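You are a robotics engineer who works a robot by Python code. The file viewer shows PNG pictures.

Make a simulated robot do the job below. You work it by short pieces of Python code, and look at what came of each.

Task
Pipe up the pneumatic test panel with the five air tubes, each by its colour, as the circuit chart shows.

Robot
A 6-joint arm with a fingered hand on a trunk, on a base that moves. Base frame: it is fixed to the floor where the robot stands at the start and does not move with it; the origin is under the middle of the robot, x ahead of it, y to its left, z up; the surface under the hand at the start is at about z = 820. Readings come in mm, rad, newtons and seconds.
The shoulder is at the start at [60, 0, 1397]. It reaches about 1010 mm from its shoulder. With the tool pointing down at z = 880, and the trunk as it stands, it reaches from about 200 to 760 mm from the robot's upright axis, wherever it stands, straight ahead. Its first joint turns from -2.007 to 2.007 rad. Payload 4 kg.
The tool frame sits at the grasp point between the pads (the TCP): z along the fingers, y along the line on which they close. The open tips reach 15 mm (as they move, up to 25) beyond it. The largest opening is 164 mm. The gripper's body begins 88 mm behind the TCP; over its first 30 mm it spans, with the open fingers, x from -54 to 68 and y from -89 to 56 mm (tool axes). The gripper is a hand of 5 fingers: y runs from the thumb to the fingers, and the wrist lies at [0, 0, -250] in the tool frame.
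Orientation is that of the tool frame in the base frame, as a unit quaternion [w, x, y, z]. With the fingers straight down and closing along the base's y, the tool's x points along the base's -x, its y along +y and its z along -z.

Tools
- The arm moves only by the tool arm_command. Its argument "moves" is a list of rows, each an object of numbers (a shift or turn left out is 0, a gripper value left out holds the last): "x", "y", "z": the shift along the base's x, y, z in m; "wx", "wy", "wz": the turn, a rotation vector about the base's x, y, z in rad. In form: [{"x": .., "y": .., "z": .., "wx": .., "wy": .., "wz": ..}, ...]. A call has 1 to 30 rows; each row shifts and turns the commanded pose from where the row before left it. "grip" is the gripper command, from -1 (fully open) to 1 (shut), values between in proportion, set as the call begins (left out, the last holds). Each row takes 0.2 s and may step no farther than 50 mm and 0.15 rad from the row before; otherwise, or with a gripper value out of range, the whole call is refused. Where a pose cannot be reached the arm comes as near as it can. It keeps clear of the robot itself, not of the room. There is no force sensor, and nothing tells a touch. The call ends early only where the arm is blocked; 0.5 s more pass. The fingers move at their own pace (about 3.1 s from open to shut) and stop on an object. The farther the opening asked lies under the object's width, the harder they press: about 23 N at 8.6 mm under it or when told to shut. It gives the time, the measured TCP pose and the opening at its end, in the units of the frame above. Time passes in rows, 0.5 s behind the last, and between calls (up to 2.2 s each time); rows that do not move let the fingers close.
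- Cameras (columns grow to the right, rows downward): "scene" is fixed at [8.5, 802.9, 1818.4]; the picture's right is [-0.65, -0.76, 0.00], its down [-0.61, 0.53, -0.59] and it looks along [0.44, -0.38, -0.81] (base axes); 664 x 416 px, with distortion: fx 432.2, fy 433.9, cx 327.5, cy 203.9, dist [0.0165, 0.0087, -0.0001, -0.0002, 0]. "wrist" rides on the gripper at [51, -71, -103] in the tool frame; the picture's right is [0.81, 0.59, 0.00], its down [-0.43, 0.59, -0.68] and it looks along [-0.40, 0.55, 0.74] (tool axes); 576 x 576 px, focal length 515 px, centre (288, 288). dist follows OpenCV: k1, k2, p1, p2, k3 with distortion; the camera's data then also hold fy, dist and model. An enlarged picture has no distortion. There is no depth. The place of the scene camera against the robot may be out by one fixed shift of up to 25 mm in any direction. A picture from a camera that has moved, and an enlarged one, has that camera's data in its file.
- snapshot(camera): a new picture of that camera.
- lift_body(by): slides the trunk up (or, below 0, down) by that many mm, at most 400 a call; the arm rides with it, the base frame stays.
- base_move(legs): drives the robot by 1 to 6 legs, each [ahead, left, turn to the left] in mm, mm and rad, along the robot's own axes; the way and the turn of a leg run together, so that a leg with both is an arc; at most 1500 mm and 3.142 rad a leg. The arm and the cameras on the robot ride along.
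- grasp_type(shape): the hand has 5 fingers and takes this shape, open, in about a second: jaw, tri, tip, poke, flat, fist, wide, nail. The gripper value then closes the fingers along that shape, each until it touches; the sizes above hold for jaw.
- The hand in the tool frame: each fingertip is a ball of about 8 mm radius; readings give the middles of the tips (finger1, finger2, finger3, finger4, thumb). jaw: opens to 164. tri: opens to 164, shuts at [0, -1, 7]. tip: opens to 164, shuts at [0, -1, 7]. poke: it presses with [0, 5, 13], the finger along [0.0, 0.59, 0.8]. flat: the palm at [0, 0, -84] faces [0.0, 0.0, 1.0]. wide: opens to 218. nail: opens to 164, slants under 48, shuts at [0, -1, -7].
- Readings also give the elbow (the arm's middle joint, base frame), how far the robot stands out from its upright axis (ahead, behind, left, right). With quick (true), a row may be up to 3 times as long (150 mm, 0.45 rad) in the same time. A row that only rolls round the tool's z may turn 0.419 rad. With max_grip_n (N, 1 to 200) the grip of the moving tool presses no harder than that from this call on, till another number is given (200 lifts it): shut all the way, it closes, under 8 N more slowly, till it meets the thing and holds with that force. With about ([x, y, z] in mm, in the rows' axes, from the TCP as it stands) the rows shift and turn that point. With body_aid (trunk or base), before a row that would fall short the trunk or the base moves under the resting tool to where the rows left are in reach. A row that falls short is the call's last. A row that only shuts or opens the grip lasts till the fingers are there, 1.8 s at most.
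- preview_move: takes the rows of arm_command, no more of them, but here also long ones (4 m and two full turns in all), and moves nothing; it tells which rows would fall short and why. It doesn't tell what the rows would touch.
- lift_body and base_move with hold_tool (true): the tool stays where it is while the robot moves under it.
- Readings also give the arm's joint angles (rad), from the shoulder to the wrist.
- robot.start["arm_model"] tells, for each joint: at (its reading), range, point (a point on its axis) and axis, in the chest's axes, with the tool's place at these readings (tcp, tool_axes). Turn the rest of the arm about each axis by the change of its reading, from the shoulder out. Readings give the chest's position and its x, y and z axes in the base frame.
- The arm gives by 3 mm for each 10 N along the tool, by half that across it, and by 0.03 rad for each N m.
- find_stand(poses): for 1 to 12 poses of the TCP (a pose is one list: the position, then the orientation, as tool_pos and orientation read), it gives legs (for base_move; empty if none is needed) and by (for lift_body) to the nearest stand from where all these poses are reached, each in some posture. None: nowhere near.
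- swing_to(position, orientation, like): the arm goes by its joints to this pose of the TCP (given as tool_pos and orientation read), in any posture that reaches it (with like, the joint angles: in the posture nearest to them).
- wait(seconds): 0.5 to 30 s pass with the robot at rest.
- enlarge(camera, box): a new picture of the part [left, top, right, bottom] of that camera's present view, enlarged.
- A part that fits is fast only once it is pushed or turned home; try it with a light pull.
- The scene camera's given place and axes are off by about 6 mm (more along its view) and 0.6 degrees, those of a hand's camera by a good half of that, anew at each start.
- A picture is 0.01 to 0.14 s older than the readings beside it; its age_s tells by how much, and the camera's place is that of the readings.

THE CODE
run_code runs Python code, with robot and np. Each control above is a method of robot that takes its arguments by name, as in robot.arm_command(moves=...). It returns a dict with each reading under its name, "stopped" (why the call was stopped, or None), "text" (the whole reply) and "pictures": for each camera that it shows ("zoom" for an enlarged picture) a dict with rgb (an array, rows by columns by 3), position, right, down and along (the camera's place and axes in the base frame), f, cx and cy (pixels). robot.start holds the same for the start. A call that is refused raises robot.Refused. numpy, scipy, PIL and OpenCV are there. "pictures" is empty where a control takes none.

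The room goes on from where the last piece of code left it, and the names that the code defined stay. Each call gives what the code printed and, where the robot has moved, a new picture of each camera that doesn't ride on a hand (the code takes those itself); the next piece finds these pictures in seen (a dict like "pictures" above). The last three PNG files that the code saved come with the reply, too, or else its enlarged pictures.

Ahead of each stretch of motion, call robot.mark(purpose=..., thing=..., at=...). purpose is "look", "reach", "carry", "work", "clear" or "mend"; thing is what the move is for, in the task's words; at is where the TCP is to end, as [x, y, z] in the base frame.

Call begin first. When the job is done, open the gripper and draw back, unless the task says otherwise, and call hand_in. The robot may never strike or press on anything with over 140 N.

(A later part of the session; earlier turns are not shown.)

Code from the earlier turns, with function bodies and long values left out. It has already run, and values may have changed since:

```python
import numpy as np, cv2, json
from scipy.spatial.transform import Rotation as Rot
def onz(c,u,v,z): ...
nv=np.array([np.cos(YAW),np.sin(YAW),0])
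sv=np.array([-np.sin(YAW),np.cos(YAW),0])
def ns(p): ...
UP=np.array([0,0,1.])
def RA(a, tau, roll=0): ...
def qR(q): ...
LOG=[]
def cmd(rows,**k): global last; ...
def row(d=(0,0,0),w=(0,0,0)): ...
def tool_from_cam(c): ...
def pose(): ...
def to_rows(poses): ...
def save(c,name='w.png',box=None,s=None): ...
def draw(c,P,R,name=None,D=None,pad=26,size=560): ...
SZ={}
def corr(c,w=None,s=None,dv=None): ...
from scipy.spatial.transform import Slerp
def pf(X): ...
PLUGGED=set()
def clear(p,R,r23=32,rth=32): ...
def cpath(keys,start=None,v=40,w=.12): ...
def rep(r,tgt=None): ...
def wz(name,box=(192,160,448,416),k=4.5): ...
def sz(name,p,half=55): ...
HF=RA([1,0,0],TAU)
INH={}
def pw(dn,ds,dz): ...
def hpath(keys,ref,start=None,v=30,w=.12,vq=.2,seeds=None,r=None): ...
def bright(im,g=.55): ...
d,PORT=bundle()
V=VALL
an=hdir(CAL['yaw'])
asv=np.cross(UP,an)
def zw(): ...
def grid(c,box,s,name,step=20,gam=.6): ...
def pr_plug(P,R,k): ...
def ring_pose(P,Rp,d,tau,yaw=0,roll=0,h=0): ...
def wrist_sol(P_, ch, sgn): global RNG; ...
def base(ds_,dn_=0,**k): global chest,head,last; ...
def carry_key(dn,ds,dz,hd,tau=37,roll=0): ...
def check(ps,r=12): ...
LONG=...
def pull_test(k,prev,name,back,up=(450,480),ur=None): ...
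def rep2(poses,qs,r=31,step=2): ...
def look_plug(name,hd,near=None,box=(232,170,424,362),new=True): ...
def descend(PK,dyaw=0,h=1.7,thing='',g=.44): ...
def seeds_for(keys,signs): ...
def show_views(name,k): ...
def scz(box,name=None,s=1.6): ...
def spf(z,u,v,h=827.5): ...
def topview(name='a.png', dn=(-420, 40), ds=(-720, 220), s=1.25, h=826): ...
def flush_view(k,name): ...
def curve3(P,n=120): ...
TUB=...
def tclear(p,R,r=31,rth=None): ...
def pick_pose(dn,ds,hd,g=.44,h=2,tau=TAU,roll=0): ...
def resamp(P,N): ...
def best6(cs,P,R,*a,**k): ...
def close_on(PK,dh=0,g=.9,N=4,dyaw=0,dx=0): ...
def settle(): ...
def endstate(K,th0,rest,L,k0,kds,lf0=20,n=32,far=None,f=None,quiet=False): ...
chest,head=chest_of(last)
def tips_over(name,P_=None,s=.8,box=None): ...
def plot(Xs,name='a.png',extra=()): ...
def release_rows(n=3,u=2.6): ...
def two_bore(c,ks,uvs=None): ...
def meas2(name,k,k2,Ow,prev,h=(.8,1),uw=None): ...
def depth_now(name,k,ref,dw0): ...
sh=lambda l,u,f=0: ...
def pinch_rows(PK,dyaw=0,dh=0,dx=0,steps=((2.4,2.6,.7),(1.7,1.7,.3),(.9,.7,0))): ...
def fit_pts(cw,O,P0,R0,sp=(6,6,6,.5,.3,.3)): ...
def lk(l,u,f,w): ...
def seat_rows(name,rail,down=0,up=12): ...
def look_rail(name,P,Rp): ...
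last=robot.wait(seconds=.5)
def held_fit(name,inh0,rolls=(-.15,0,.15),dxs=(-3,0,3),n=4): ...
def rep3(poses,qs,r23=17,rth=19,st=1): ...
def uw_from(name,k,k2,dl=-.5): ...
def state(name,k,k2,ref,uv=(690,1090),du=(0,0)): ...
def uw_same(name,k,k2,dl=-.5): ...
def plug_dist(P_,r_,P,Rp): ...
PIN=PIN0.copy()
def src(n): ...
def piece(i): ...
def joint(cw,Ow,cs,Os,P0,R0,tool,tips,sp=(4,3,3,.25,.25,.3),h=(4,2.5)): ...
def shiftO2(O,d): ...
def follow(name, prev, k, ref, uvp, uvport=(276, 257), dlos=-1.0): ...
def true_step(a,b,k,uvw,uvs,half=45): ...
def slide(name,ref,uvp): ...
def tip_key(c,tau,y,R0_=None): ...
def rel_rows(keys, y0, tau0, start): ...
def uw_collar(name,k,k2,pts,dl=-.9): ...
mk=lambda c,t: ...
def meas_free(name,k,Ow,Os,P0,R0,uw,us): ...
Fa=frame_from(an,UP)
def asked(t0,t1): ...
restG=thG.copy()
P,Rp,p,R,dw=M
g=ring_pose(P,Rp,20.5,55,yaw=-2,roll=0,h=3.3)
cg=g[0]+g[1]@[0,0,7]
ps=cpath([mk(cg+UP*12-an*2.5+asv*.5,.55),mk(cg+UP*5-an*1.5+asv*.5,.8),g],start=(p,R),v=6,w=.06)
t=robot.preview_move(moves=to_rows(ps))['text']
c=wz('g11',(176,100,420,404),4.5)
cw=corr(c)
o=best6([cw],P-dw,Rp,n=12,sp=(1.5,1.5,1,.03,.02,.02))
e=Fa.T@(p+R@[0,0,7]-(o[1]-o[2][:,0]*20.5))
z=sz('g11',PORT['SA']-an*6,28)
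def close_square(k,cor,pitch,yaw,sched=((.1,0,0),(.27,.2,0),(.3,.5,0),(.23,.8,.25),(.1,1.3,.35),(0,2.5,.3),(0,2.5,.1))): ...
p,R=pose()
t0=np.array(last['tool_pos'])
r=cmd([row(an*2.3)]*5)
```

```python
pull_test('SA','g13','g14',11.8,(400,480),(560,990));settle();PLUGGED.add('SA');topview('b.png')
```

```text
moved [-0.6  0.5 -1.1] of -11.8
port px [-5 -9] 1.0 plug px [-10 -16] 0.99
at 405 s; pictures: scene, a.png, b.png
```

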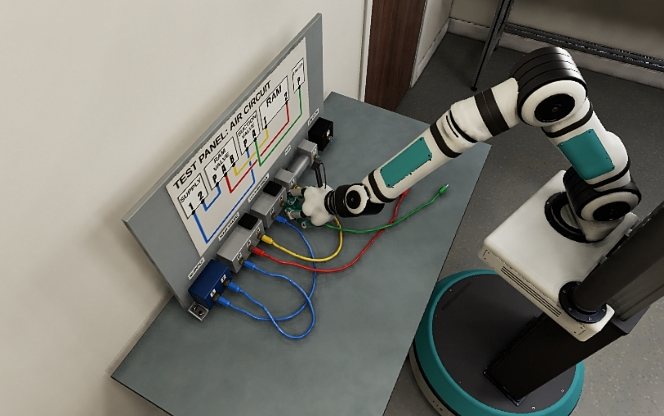

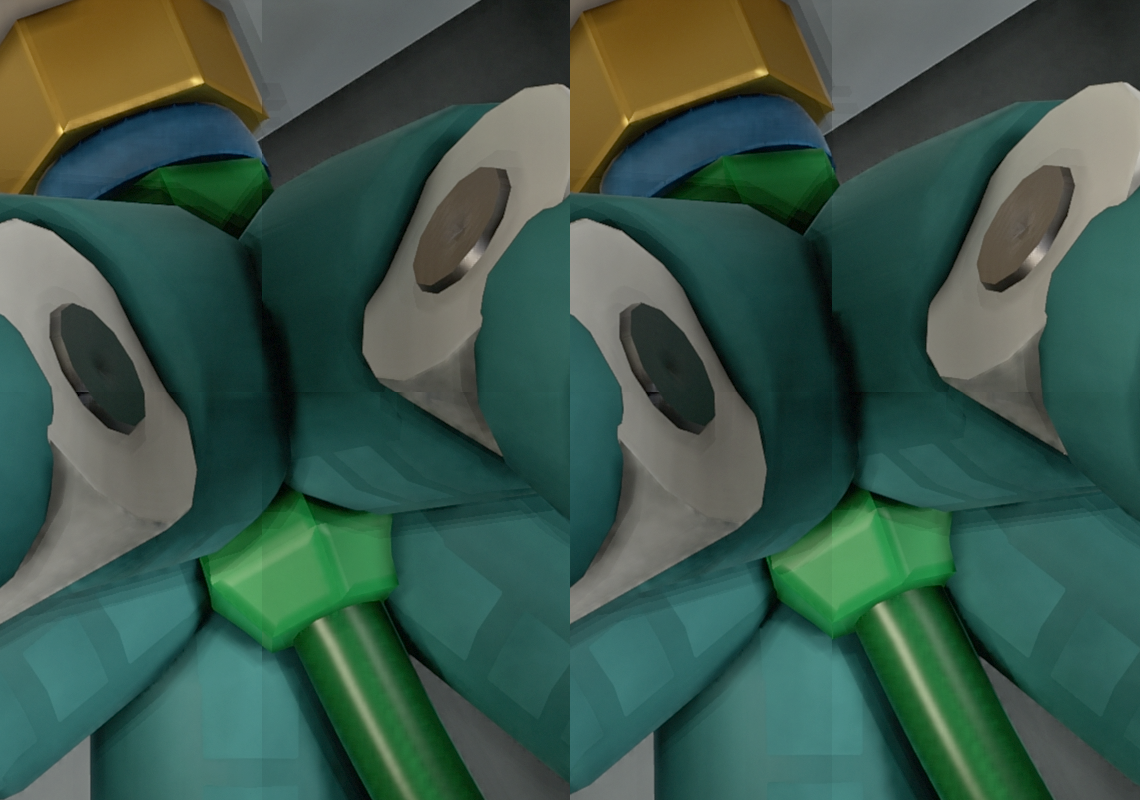

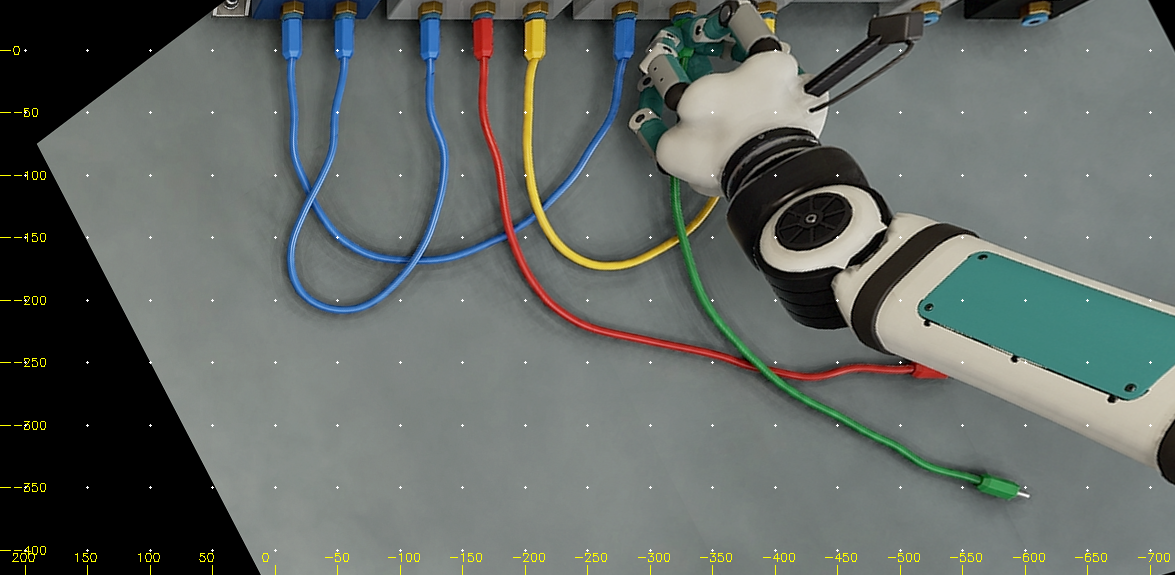

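```python
print('chest',pf(chest).round(0),ns(chest).round(0),'ports',[(k,pf(PORT[k])[0].round(1)) for k in('R2','E')])
famG=[(-347,-570,-48,-108,37),(-290,-600,0,-85,46),(-190,-625,12,-55,48),(-100,-605,12,-28,47),(-55,-575,8,-8,44),(-43,-564,1,0,41),(-35,-564,3,0,33),(-40,-564,-18,0,55)]
famR=[(-256,-519,-48,-90,37),(-215,-535,0,-72,46),(-150,-540,18,-50,48),(-85,-520,18,-27,47),(-52,-492,12,-8,44),(-43,-481,1,0,41),(-35,-481,3,0,33),(-40,-481,-18,0,55)]
for s_ in(-200,-300,-380,-450,-520,-600):
    ch_=chest+sv*(s_-ns(chest)[1]);print('s',s_)
    for fm in(famG,famR):
        o=[]
        for K in fm:
            q=wrist_sol(carry_key(*K),ch_,-1)
            o.append('  --  ' if q is None else '(%.1f %.2f %.1f)'%tuple(q[4:]))
        print('   ',' '.join(o))
```

```text
chest [[-718. -508.  189.]] [   1.  -14. 1066.] ports [('R2', array([   0. , -481.1,    0. ])), ('E', array([   0. , -563.8,    0. ]))]
s -200
    (2.8 -1.17 2.8) (2.5 -1.25 2.6) (2.0 -0.98 2.4) (1.7 -0.64 2.2) (1.5 -0.35 2.0) (1.6 -0.21 1.8) (2.5 -0.29 0.9) (0.6 -0.51 2.8)
    (2.6 -1.20 2.6) (2.4 -1.24 2.4) (2.1 -1.04 2.3) (1.9 -0.73 2.1) (1.7 -0.45 1.9) (1.8 -0.32 1.7) (2.5 -0.39 1.0) (0.9 -0.53 2.6)
s -300
    (2.9 -1.30 2.9) (2.6 -1.39 2.6) (2.2 -1.11 2.3) (1.9 -0.77 2.1) (1.8 -0.47 1.9) (1.9 -0.34 1.7) (2.5 -0.41 1.0) (1.0 -0.53 2.5)
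    (2.7 -1.36 2.6) (2.5 -1.39 2.4) (2.2 -1.18 2.2) (2.0 -0.86 2.0) (1.9 -0.58 1.8) (2.0 -0.45 1.6) (2.5 -0.53 1.1) (1.3 -0.57 2.3)
s -380
    (2.9 -1.42 2.9) (2.6 -1.51 2.6) (2.3 -1.23 2.3) (2.0 -0.87 2.1) (1.9 -0.57 1.8) (2.0 -0.45 1.6) (2.5 -0.52 1.1) (1.3 -0.57 2.3)
    (2.8 -1.51 2.6) (2.5 -1.54 2.4) (2.3 -1.30 2.2) (2.1 -0.97 1.9) (2.1 -0.69 1.7) (2.2 -0.57 1.5) (2.5 -0.65 1.1) (1.5 -0.62 2.1)
s -450
    (3.0 -1.55 2.9) (2.7 -1.64 2.6) (2.3 -1.34 2.3) (2.1 -0.96 2.0) (2.1 -0.67 1.7) (2.2 -0.55 1.5) (2.5 -0.63 1.1) (1.5 -0.61 2.2)
    (2.8 -1.68 2.6) (2.5 -1.71 2.3) (2.3 -1.43 2.1) (2.2 -1.09 1.9) (2.2 -0.80 1.6) (2.3 -0.69 1.4) (2.6 -0.79 1.1) (1.7 -0.68 2.0)
s -520
    (3.0 -1.71 2.9) (2.7 -1.81 2.6) (2.4 -1.46 2.2) (2.2 -1.07 1.9) (2.2 -0.77 1.6) (2.3 -0.66 1.4) (2.6 -0.76 1.1) (1.7 -0.67 2.0)
      --     --   (2.4 -1.64 2.0) (2.3 -1.24 1.8) (2.3 -0.94 1.5) (2.4 -0.84 1.3) (2.6 -0.99 1.1) (1.9 -0.77 1.8)
s -600
      --     --   (2.4 -1.67 2.1) (2.3 -1.23 1.8) (2.3 -0.93 1.5) (2.4 -0.83 1.3) (2.6 -0.97 1.1) (1.9 -0.77 1.8)
      --     --     --     --     --     --     --     --
at 405 s; pictures: none, as the robot has not moved
```

```python
z=scz((390,172,462,217),'a.png',1.5)
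for s_ in(-160,-190,-220,-250,-280):
    ch_=chest+sv*(s_-ns(chest)[1]);print('s',s_,[wrist_sol(carry_key(*K),ch_,-1)[4:].round(2).tolist() for K in(famG[0],(-347,-570,-25,-108,37),famG[1],famG[5],famG[6],famG[7],famR[0],famR[1])])
curG=np.array([(-344,-563),(-334,-525),(-312,-485),(-283,-432),(-256,-388),(-205,-335),(-150,-308),(-90,-299),(-28,-297)],float);thG2,LG2=resamp(curG,20);print(LG2)
restG2=(restG[::-1]+np.pi)%(2*np.pi);outs=[curG];farG=(np.array([-28,-297.]),0.)
for K in([(-347,-570,-108),(-290,-600,-85),(-190,-625,-55),(-100,-605,-28),(-55,-575,-8),(-43,-564,0)],[(-347,-570,-108),(-290,-610,-88),(-190,-660,-62),(-90,-650,-38),(-55,-600,-14),(-43,-564,0)],[(-347,-570,-108),(-280,-585,-82),(-180,-590,-48),(-90,-578,-18),(-43,-564,0)]):
    Ms,Fs,Hs,Xs,th=endstate(K,thG2,restG2,LG2,0.,-564,lf0=30,far=farG);outs.append(Xs[-3])
plot(outs,'b.png')
```

```text
s -160 [[2.72, -1.13, 2.78], [2.73, -1.17, 2.76], [2.41, -1.2, 2.59], [1.46, -0.16, 1.87], [2.61, -0.25, 0.71], [0.47, -0.5, 2.88], [2.59, -1.15, 2.58], [2.33, -1.19, 2.44]]
s -190 [[2.76, -1.16, 2.8], [2.77, -1.21, 2.78], [2.46, -1.24, 2.6], [1.57, -0.2, 1.8], [2.54, -0.28, 0.82], [0.59, -0.51, 2.81], [2.62, -1.19, 2.59], [2.36, -1.23, 2.44]]
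s -220 [[2.8, -1.2, 2.82], [2.8, -1.24, 2.8], [2.49, -1.28, 2.61], [1.67, -0.24, 1.75], [2.5, -0.31, 0.91], [0.71, -0.51, 2.74], [2.65, -1.23, 2.6], [2.4, -1.27, 2.44]]
s -250 [[2.83, -1.23, 2.84], [2.83, -1.28, 2.82], [2.53, -1.32, 2.61], [1.75, -0.28, 1.71], [2.47, -0.35, 0.97], [0.82, -0.52, 2.66], [2.68, -1.28, 2.6], [2.42, -1.32, 2.44]]
s -280 [[2.86, -1.27, 2.85], [2.86, -1.32, 2.84], [2.56, -1.36, 2.62], [1.83, -0.32, 1.67], [2.46, -0.38, 1.02], [0.93, -0.53, 2.59], [2.7, -1.32, 2.61], [2.45, -1.36, 2.43]]
455.55408246367057
M [ 1.8  0.  -1.1 -2.  -2.9 -3.5 -3.5 -3.4 -3.8 -4.3 -5.3 -6. ] held M -5.9 F [-0.43  0.12] -> free heading -5 F(n,s) [ 0.4  -0.66]
M [ 1.8  0.  -1.2 -2.8 -4.5 -4.7 -4.  -4.  -4.3 -3.5 -3.4 -5.2] held M -5.4 F [-0.41  0.04] -> free heading -4 F(n,s) [ 0.39 -0.66]
M [ 1.8  1.9  1.5  0.8 -0.6 -1.7 -2.6 -3.2 -3.9 -5.  -6.1 -6.2] held M -6.0 F [-0.43  0.14] -> free heading -5 F(n,s) [ 0.4  -0.66]
at 405 s; pictures: a.png, b.png
```

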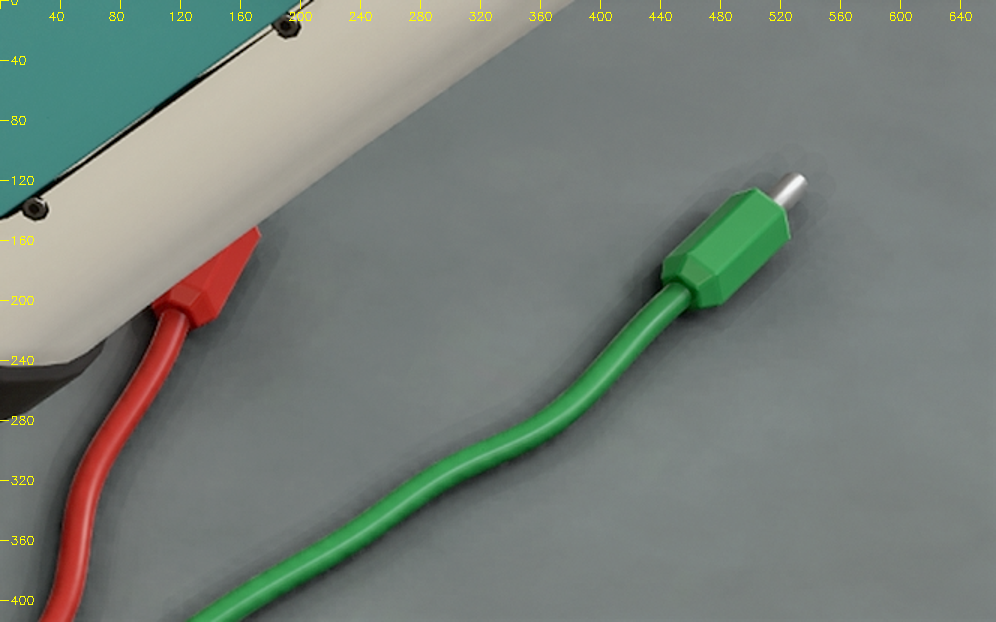

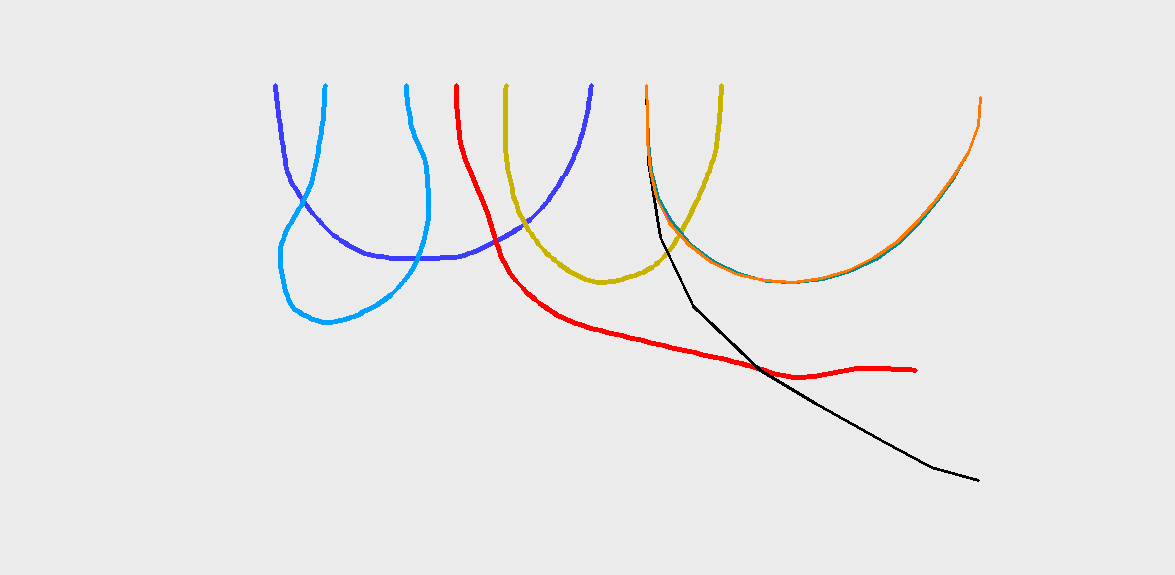

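```python
A_=spf(z,459,193);B_=spf(z,531,119);d_=B_-A_;print(A_,B_,np.linalg.norm(d_).round(1),np.degrees(np.arctan2(d_[1],d_[0])).round(1))
TUB['g']=curve3([(-28,-297,0),(-90,-300,-9),(-150,-310,-22),(-205,-338,-36),(-254,-386,-45),(-283,-432,-50),(-312,-485,-51),(-334,-525,-51),(-344,-563,-50)])
p,R=pose();p=p-an*3.5;a_=R@[0,-1,0.];a_[2]=0;a_/=np.linalg.norm(a_)
ps=cpath([(p-an*5+UP*5,R),(p-an*12+UP*22,R),(p-an*40+UP*55,RA(Rot.from_euler('z',-8,degrees=True).apply(a_),np.radians(46)))],start=(p,R),v=24,w=.1)
check(ps,24);print([(float(tclear(*P_,24)[0]),float(clear(*P_,24,24)[0])) for P_ in ps])
for d in range(0,-221,-40): print(d,tclear(ps[-1][0]+asv*d,ps[-1][1],24)[:3],clear(ps[-1][0]+asv*d,ps[-1][1],24,24))
print(last['stands out'],last['robot x, y, heading'])
```

```text
[-345.8 -562.4] [-356.3 -600.3] 39.3 -105.5
6 rows; j5 [np.float64(1.15), np.float64(1.5)] j6 [np.float64(-0.42), np.float64(-0.44)] end [-0.94  0.43  1.94  1.77 -0.49  1.87] err 0.0001 min clear (np.float64(1.8), 'th', 'SA')
every row is in reach

[(6.8, 1.8), (3.9, 5.3), (3.6, 9.4), (18.9, 26.4), (30.8, 41.2), (36.5, 48.9)]
0 (np.float64(36.5), 'f2', 'g') (np.float64(48.9), 'f3', 'SA')
-40 (np.float64(35.5), 'f2', 'y') (np.float64(50.9), 'f2', 'R1')
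-80 (np.float64(35.4), 'f3', 'y') (np.float64(47.6), 'f3', 'R1')
-120 (np.float64(54.5), 'f3', 'y') (np.float64(59.8), 'f4', 'R1')
-160 (np.float64(83.5), 'f3', 'y') (np.float64(60.9), 'th', 'box7')
-200 (np.float64(116.3), 'f3', 'y') (np.float64(60.7), 'th', 'box7')
[589.0, 309.0, 500.0, 308.0] [5.1, -18.8, -0.008]
at 405 s; pictures: scene
```

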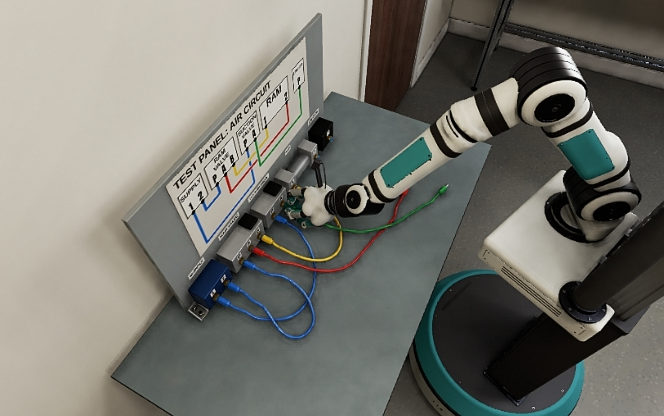

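```python
print(sorted({tuple(np.round(ns(np.r_[r_['robot x, y, heading'][:2],0])[:2],-1)) for _,_,r_ in LOG}))
c0_=robot.snapshot(camera='scene')['pictures']['scene'];c0_['cam']='scene'
for uv in((490,145),(410,350),(385,415),(330,92),(111,375)): print(uv,pf(onz(corr(c0_),*uv,821))[0].round(0))
z=scz((400,100,664,416),'a.png',1.6)
```

```text
[(np.float64(-0.0), np.float64(-20.0)), (np.float64(0.0), np.float64(0.0)), (np.float64(-0.0), np.float64(110.0))]
(490, 145) [-422. -816.  -55.]
(410, 350) [-431. -113.  -55.]
(385, 415) [-433.   35.  -55.]
(330, 92) [ 132. -808.  -55.]
(111, 375) [131. 237. -55.]
at 405 s; pictures: a.png
```

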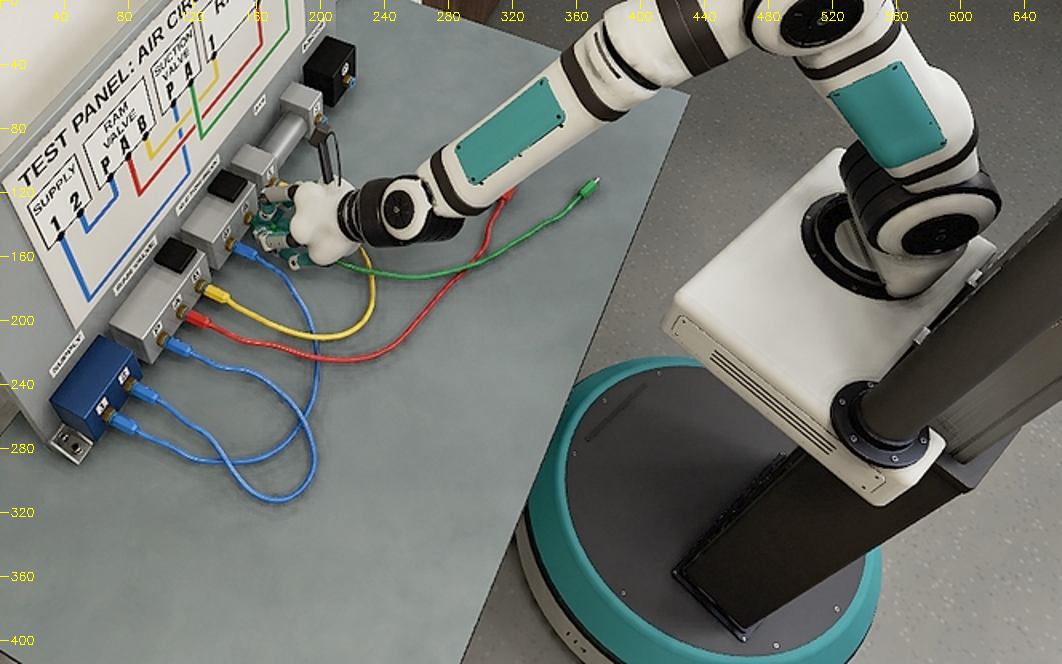

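```python
for s_ in(-200,-230,-260):
    ch_=chest+sv*(s_-ns(chest)[1])-nv*30;print('s',s_,pf(ch_)[0].round(0),[wrist_sol(carry_key(*K),ch_,-1)[4:].round(2).tolist() for K in((-347,-569,-48,-105.5,37),(-347,-569,-25,-105.5,37),famG[1],famG[5],(-43,-564,1,-10,41),famG[6],famG[7],famR[0],famR[1])])
    print('   ',wrist_sol(carry_key(*famG[6]),ch_,-1).round(2),wrist_sol(carry_key(*famG[0]),ch_,-1).round(2))
print(np.degrees(np.arctan2(an[1],an[0])),np.degrees(np.arctan2(nv[1],nv[0])))
```

```text
s -200 [-745. -695.  189.] [[2.74, -1.19, 2.76], [2.74, -1.23, 2.74], [2.45, -1.26, 2.56], [1.79, -0.21, 1.58], [1.88, -0.36, 1.66], [2.62, -0.32, 0.74], [0.65, -0.46, 2.74], [2.62, -1.23, 2.55], [2.36, -1.25, 2.4]]
    [-0.67  0.57  0.    1.74  2.62 -0.32  0.74] [-1.02  0.56  0.    1.97  2.76 -1.2   2.77]
s -230 [-745. -725.  189.] [[2.77, -1.22, 2.77], [2.78, -1.27, 2.75], [2.49, -1.3, 2.57], [1.85, -0.25, 1.56], [1.92, -0.4, 1.65], [2.58, -0.35, 0.82], [0.77, -0.47, 2.67], [2.64, -1.27, 2.56], [2.39, -1.3, 2.39]]
    [-0.72  0.59  0.    1.7   2.58 -0.35  0.82] [-1.06  0.59  0.    1.9   2.79 -1.23  2.79]
s -260 [-745. -755.  189.] [[2.8, -1.26, 2.79], [2.8, -1.3, 2.77], [2.52, -1.34, 2.57], [1.91, -0.29, 1.54], [1.97, -0.44, 1.64], [2.55, -0.38, 0.88], [0.88, -0.48, 2.59], [2.67, -1.32, 2.56], [2.42, -1.34, 2.39]]
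    [-0.77  0.61  0.    1.66  2.55 -0.38  0.88] [-1.11  0.63  0.    1.84  2.82 -1.27  2.81]
21.22889722252329 21.913227008939582
at 405 s; pictures: none, as the robot has not moved
```

```python
robot.mark(purpose='clear',thing='green tube in '+LONG['SA'],at=ps[-1][0].tolist())
r=cmd([row()]*3+to_rows(ps),grip=.6,max_grip_n=4);rep(r,ps[-1])
if r['stopped'] is None and pf(pose()[0])[0][2]>45:
    robot.mark(purpose='reach',thing='green tube: right plug',at=(pose()[0]-sv*206-nv*30).tolist())
    base(-206,-30);print(last['robot x, y, heading'],last['joint angles']);settle();topview('b.png',ds=(-820,120))
```

```text
t 407.3 stop None tcp [653.18 189.95 936.1 ] cam-tcp [653.57 189.15 934.87] w 32.9 q [-0.939, 0.422, 0.0, 1.943, 1.768, -0.489, 1.873]
 tips [12.8, 20.2, 7.2] [-13.8, 19.9, 7.3] [0.4, -25.1, 7.0]
 err [ 0.57 -0.12 -1.04] rot(mrad) [-1.3   4.17  2.3 ]
base [ -28. -220. 1065.] -0.004 None
[56.4, -216.1, -0.004] [-0.939, 0.422, 0.0, 1.943, 1.768, -0.489, 1.873]
at 409 s; pictures: scene, b.png
```

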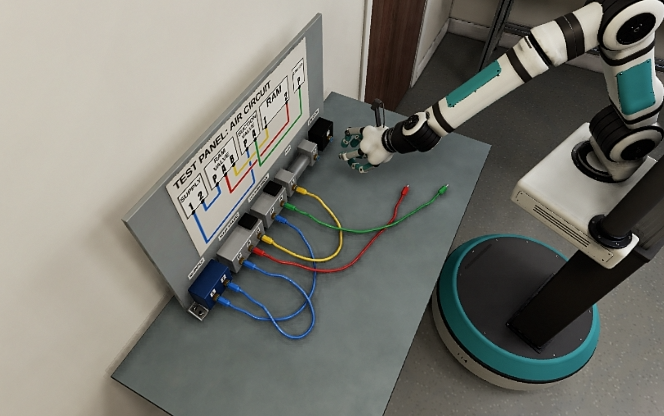

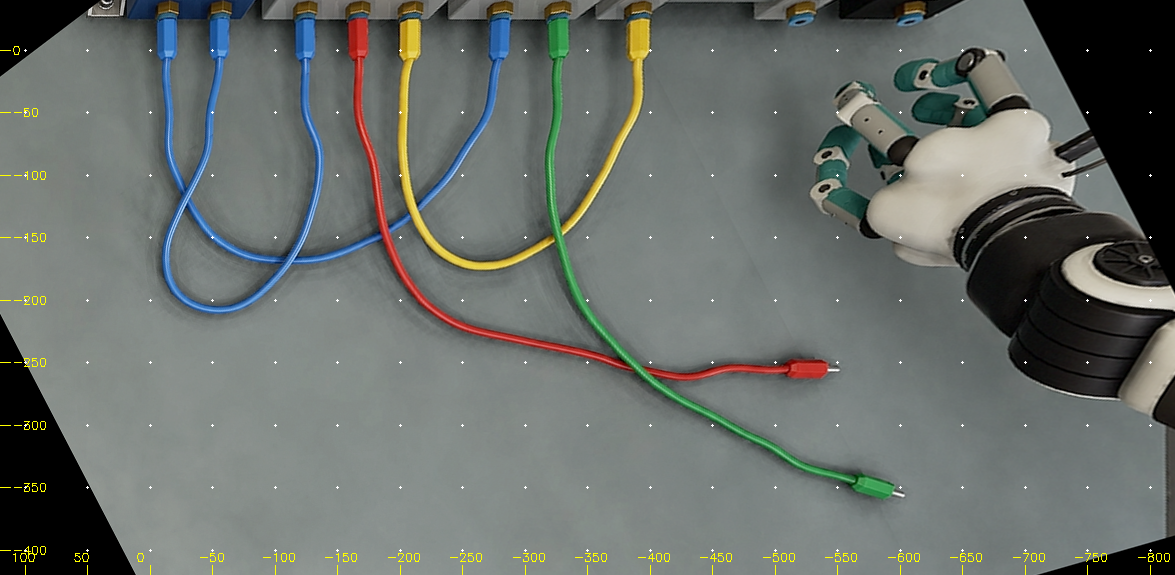

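```python
goal=pick_pose(-347.5,-568,-105.5,h=23);qg=wrist_sol(goal,chest,-1);print(qg.round(2))
poses,qs=hpath([pw(-220,-570,45),pw(-325,-590,8),goal],np.array([0,0,7.]),seeds=[None,None,qg],v=36,w=.14,vq=.24)
rep2(poses,qs,step=2);t=robot.preview_move(moves=to_rows(poses))['text'];print(t[:22],min(float(tclear(*P_,31)[0]) for P_ in poses))
if t.startswith('every'):
    robot.mark(purpose='reach',thing='green tube: right plug',at=goal[0].tolist())
    r=cmd(to_rows(poses),grip=.44);rep(r,goal);settle();PK=look_plug('h1',-105.5,near=pw(-349,-575,-48))
else: print(t)
```

```text
[-1.05  0.49  0.    1.97  2.76 -1.25  2.74]
0 [ -89. -500.   54.] tau 46 [ 1.78 -0.49  1.85] (np.float64(81.3), 'th', 'box7') low 82
2 [-109. -514.   54.] tau 44 [ 1.86 -0.55  1.92] (np.float64(98.7), 'f4', 'R2') low 81
4 [-149. -539.   52.] tau 42 [ 2.01 -0.67  2.06] (np.float64(132.7), 'f4', 'R2') low 79
6 [-190. -558.   48.] tau 39 [ 2.16 -0.79  2.2 ] (np.float64(162.7), 'f4', 'E') low 76
8 [-231. -573.   43.] tau 36 [ 2.31 -0.9   2.34] (np.float64(197.3), 'f4', 'E') low 73
10 [-274. -585.   31.] tau 33 [ 2.46 -1.02  2.47] (np.float64(230.3), 'f4', 'E') low 61
12 [-316. -590.   13.] tau 33 [ 2.61 -1.14  2.61] (np.float64(257.9), 'f4', 'E') low 44
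14 [-347. -588.   -6.] tau 36 [ 2.73 -1.24  2.72] (np.float64(280.9), 'f4', 'E') low 25
15 [-353. -587.  -11.] tau 37 [ 2.76 -1.25  2.74] (np.float64(285.7), 'f4', 'E') low 20
every row is in reach
 17.4
t 413.3 stop None tcp [364.58 -91.26 871.9 ] cam-tcp [364.04 -92.37 872.61] w 44.6 q [-1.051, 0.476, 0.0, 1.986, 2.758, -1.251, 2.751]
 tips [18.3, 25.4, 6.6] [-18.3, 24.6, 6.6] [0.6, -31.1, 6.6]
 err [-1.68  0.65  1.64] rot(mrad) [-5.87 -2.88 -0.18]
score 74 pinch place pf [-347.  -568.1  -49.1] heading,pitch,roll [-107.1    0.     1.8]
 tips rel. to pinch place (fwd,left,up) [[-0.0, -20.5, 24.6], [-0.4, 16.1, 25.3]] hand yaw off 1.4
at 413 s; pictures: scene, a.png
```

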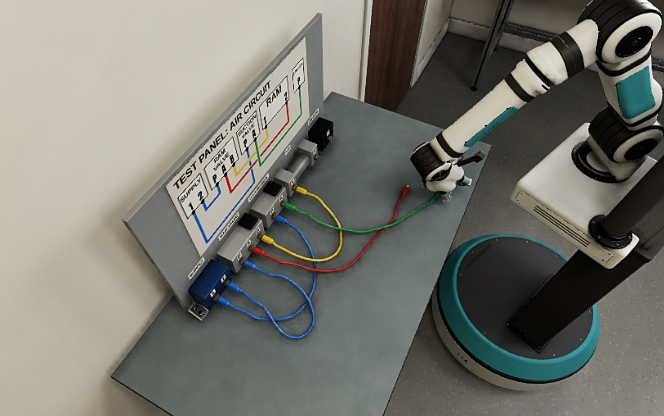

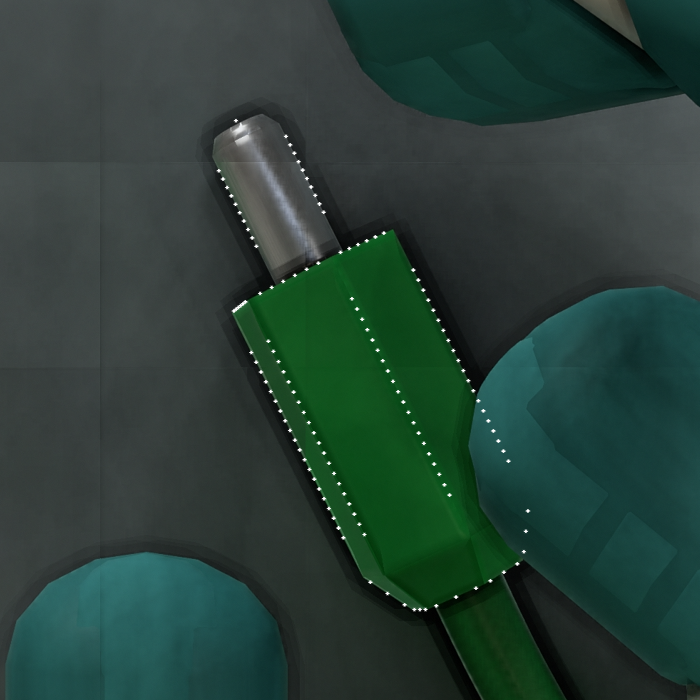

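```python
descend(PK,0.5,h=1.2,thing='green tube: right plug');settle();print(zw())
PK=look_plug('h2',-107,near=pw(-349,-575,-48))
```

```text
t 414.7 stop None tcp [367.66 -92.17 848.9 ] cam-tcp [367.34 -92.04 849.57] w 44.7 q [-1.038, 0.531, 0.0, 1.974, 2.763, -1.211, 2.765]
 tips [17.7, 23.4, 6.1] [-17.3, 24.2, 5.6] [0.6, -31.1, 6.6]
 err [1.41 1.02 0.45] rot(mrad) [ 2.45 -1.47  1.77]
[849.2 830.6 830.6 851.5 862.9]
score 81 pinch place pf [-346.  -567.2  -48. ] heading,pitch,roll [-107.     0.2    1.9]
 tips rel. to pinch place (fwd,left,up) [[0.7, -17.4, 2.3], [-0.6, 17.6, 2.2]] hand yaw off 0.5
at 415 s; pictures: scene, a.png
```

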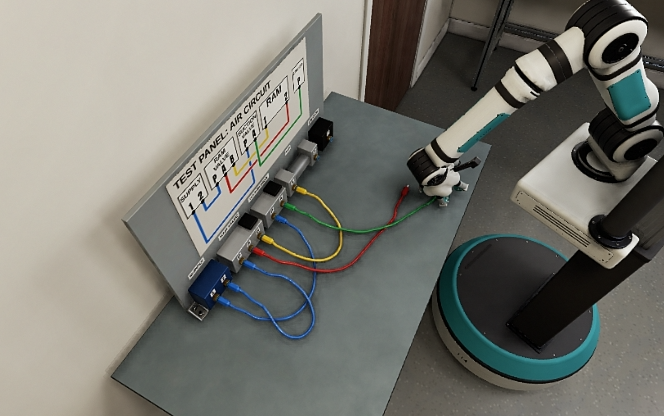

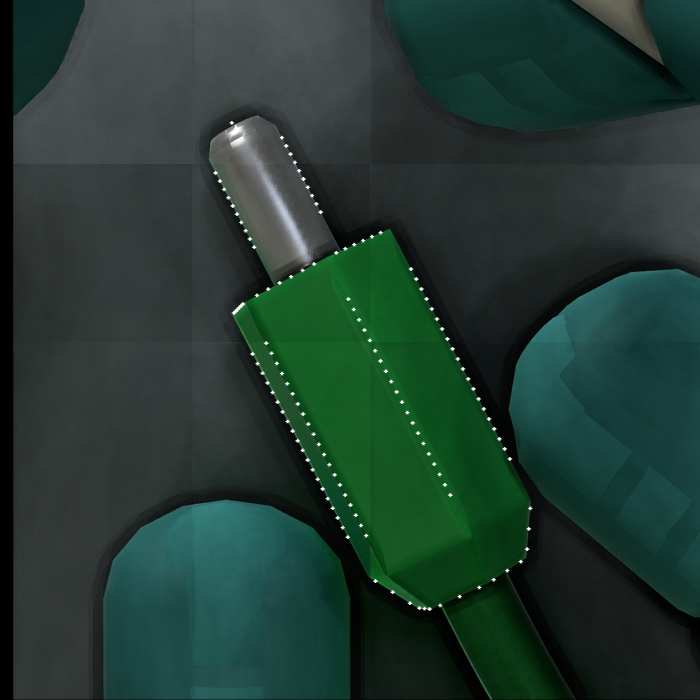

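```python
robot.mark(purpose='reach',thing='green tube: pinch its right plug',at=pose()[0].tolist())
r=close_on(PK,dh=1.7,dx=.5);settle();c=wz('h3',(208,150,416,358),5.54)
save(np.hstack([bright(V[n]['rgb'],.6) for n in('g3','h3')]),'b.png',s=.6)
print(pf(np.array(r['tool_pos'])+qR(r['orientation'])@PIN).round(1),pf(pose()[0]+pose()[1]@PIN).round(1))
for K in([(-347,-568,-107),(-290,-595,-87),(-190,-615,-64),(-100,-598,-41),(-58,-572,-24),(-43,-564,-12)],[(-347,-568,-107),(-290,-590,-88),(-190,-600,-64),(-100,-585,-41),(-58,-569,-22),(-43,-564,-8)]):
    Ms,Fs,Hs,Xs,th=endstate(K,thG2,restG2,LG2,0.,-564,lf0=30,far=farG);print(Fs[:-5:4].round(2).tolist())
for n in('v55','v56','v57','v87','v88','v90'): 
    Rr=V[n]['read'][1];a=Rr@[0,-1,0.];print(n,'hand hd %.0f'%np.degrees(np.arctan2(a@asv,a@an)),None if n not in INH else Rot.from_matrix(HF@INH[n][1]).as_euler('ZYX',degrees=True).round(0))
```

```text
t 416.2 stop None tcp [368.7  -83.43 839.2 ] cam-tcp [369.48 -84.16 838.97] w 12.7 q [-1.049, 0.562, 0.0, 1.95, 2.768, -1.204, 2.773]
 tips [12.9, 8.3, 5.8] [-13.0, 8.3, 6.2] [-0.2, -12.3, 4.8]
[[10.3, -4.1, 5.6], [12.9, 8.3, 5.8], [-13.0, 8.3, 6.2], [-11.6, -4.2, 4.9], [-0.2, -12.3, 4.8]] [837.  829.4 829.  837.6 842.5]
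[[-347.7 -569.6  -48.8]] [[-346.9 -570.3  -49. ]]
M [ 1.5  0.5  0.1  0.  -0.1  0.1  0.4  0.7  0.5  0.6 -1.4 -2.8] held M -2.6 F [-0.5  -0.03] -> free heading -9 F(n,s) [ 0.36 -0.61]
[[-0.5, 0.04], [-0.29, 0.54], [-0.39, 0.38], [-0.37, 0.31], [-0.44, 0.18], [-0.5, 0.01], [-0.53, -0.06], [-0.49, -0.27]]
M [ 1.5  1.   1.4  1.7  1.4  1.3  1.4  1.6  1.3  0.2 -3.  -4.1] held M -3.9 F [-0.48  0.04] -> free heading -8 F(n,s) [ 0.38 -0.63]
[[-0.5, 0.04], [-0.41, 0.37], [-0.59, -0.14], [-0.5, -0.02], [-0.51, 0.0], [-0.55, -0.11], [-0.56, -0.15], [-0.53, -0.12]]
v55 hand hd 2 [  0. -15.  24.]
v56 hand hd -1 [  0. -15.  24.]
v57 hand hd -1 None
v87 hand hd 1 [ -0. -11. -30.]
v88 hand hd 1 [ -0. -11. -30.]
v90 hand hd 1 None
at 416 s; pictures: scene, b.png
```

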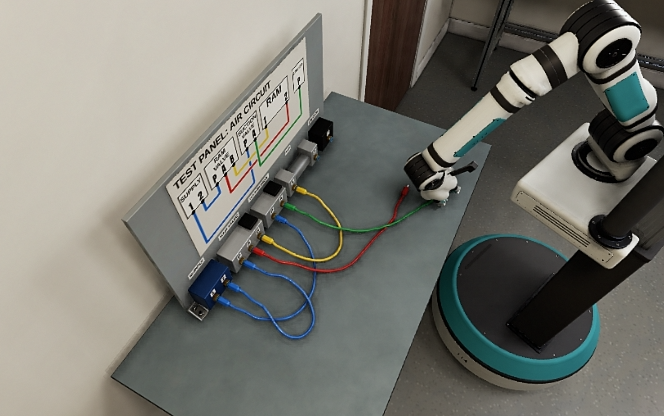

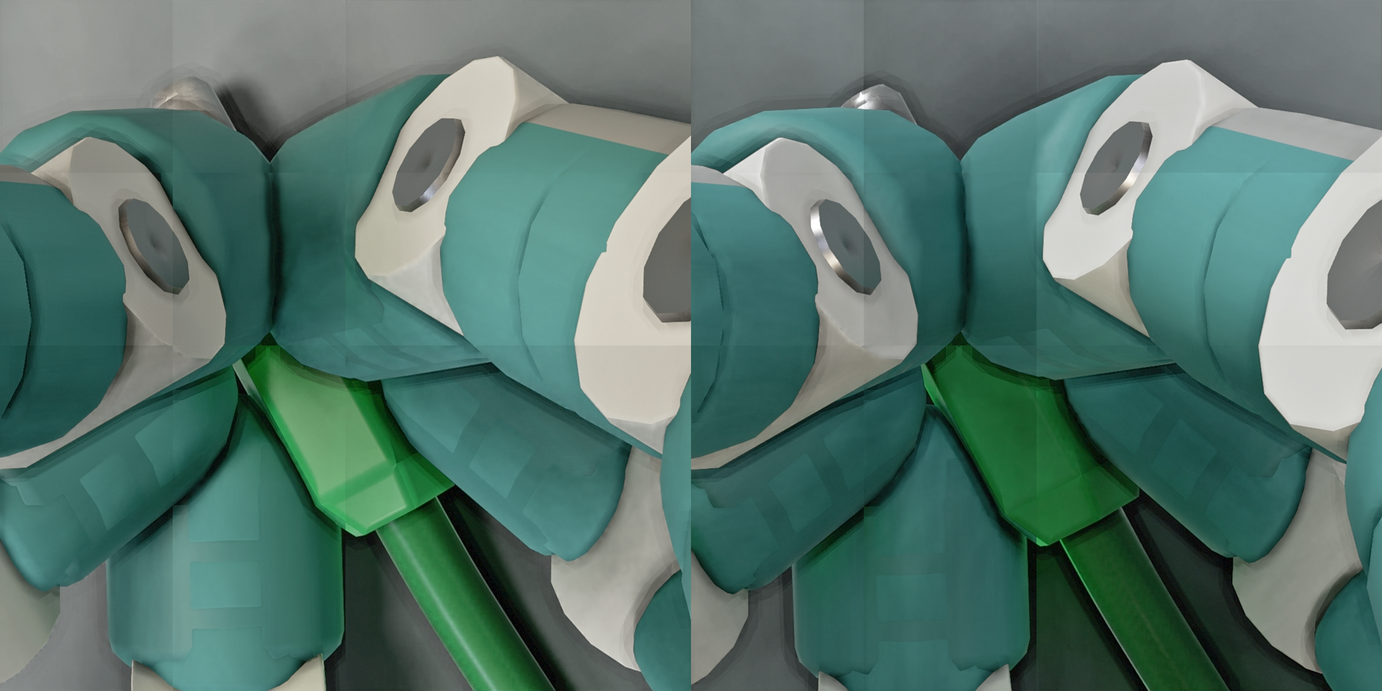

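```python
keys=[carry_key(-342,-573,-31,-105,40),carry_key(-305,-590,-5,-91,45),carry_key(-200,-610,5,-66,46),carry_key(-110,-596,5,-42,44),carry_key(-62,-571,3,-20,42),carry_key(-43,-561.5,1.5,-4,40)]
sd=seeds_for(keys,[-1]*6)
poses,qs=hpath(keys,PIN,seeds=sd,v=26,w=.11,vq=.22);rep3(poses,qs,16,12,2);print(qs[:,5].min())
t=robot.preview_move(moves=to_rows(poses))['text'];print(t[:22])
if t.startswith('every'):
    robot.mark(purpose='carry',thing='green tube to '+LONG['E'],at=poses[-1][0].tolist())
    r=cmd(to_rows(poses));rep(r,poses[-1]);settle();show_views('h4','E')
else: print(t)
```

```text
[[2.74, -1.29, 2.76], [2.56, -1.32, 2.62], [2.24, -1.12, 2.35], [2.03, -0.83, 2.08], [1.91, -0.53, 1.83], [1.96, -0.3, 1.51]]
0 [-347. -570.  -49.] hd -106 pitch -0 roll -0 [ 2.77 -1.21  2.77] -2.3 f3 g 285.7
2 [-338. -575.  -25.] hd -104 pitch 4 roll 0 [ 2.72 -1.3   2.74] 14.2 f2 g 279.9
4 [-309. -588.   -6.] hd -92 pitch 8 roll 0 [ 2.57 -1.32  2.63] 37.1 f2 g 253.8
6 [-264. -601.    1.] hd -81 pitch 10 roll -0 [ 2.42 -1.27  2.51] 55.9 f3 r 214.6
8 [-216. -608.    5.] hd -70 pitch 9 roll 0 [ 2.28 -1.16  2.39] 72.4 f2 r 173.8
10 [-167. -609.    5.] hd -58 pitch 9 roll -0 [ 2.16 -1.03  2.25] 86.1 f2 r 133.3
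12 [-122. -600.    5.] hd -46 pitch 7 roll 0 [ 2.06 -0.88  2.12] 107.4 f2 r 95.6
14 [ -90. -587.    5.] hd -34 pitch 6 roll -0 [ 1.97 -0.73  2.  ] 126.1 f2 r 67.3
16 [ -66. -573.    3.] hd -22 pitch 5 roll -0 [ 1.91 -0.56  1.86] 143.0 f2 r 45.0
18 [ -49. -564.    2.] hd -10 pitch 4 roll 0 [ 1.93 -0.39  1.65] 156.1 f3 r 26.3
20 [ -43. -562.    2.] hd -4 pitch 3 roll 0 [ 1.96 -0.3   1.51] 154.4 f4 y 20.1
-1.3203667610313778
every row is in reach

t 420.7 stop None tcp [678.96 -76.62 884.4 ] cam-tcp [678.99 -76.65 885.28] w 11.8 q [-0.74, 0.553, 0.0, 1.834, 1.927, -0.298, 1.543]
 tips [12.7, 9.9, 6.9] [-12.0, 9.5, 5.9] [0.2, -11.1, 5.5]
 err [ 0.74 -1.36 -4.38] rot(mrad) [-5.11  4.99 -1.93]
bores [237.66 253.96] [316.18 208.67]
at 421 s; pictures: scene, a.png, b.png
```

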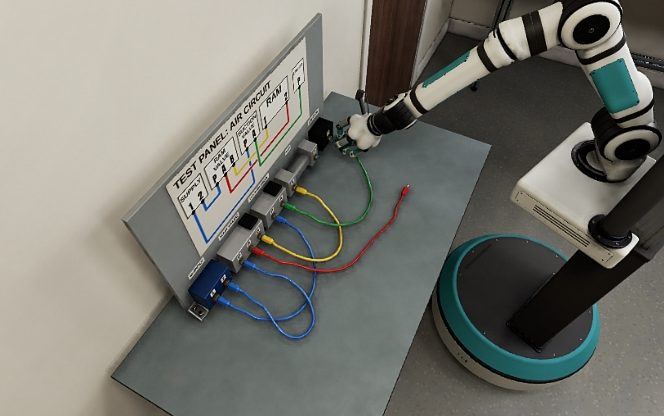

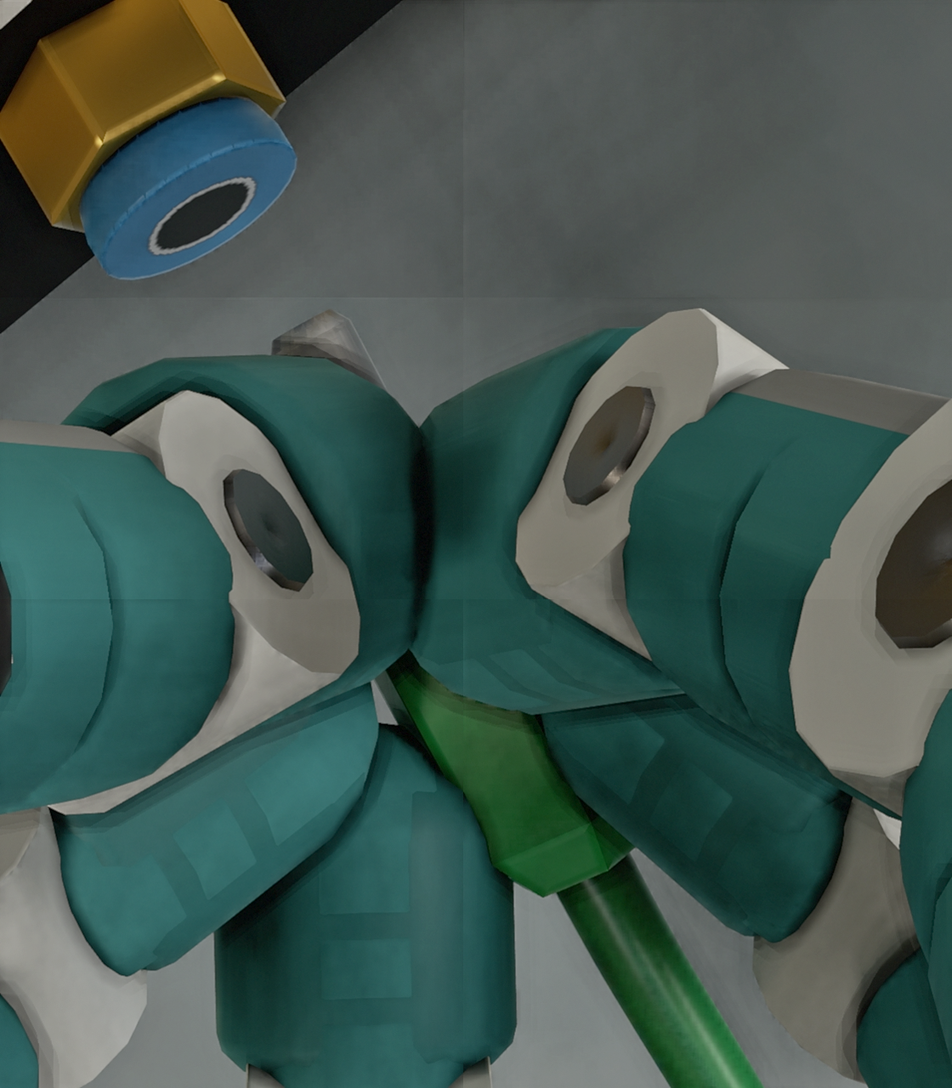

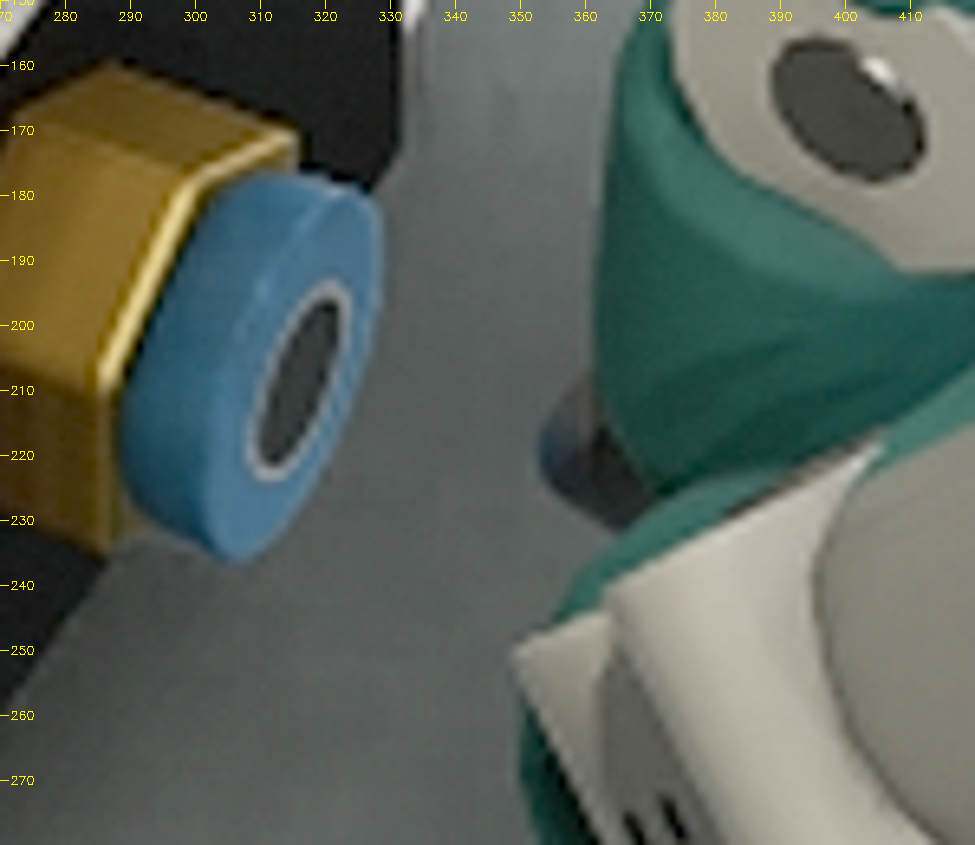

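```python
c=V['h4'];grid(c,(420,730,780,1110),3,'a.png',20,.45);grid(c,(290,335,470,475),6,'b.png',10,.5);grid(SZ['h4'],(330,170,520,300),5.5,'c.png',10,.5)
```

```text
at 421 s; pictures: a.png, b.png, c.png
```

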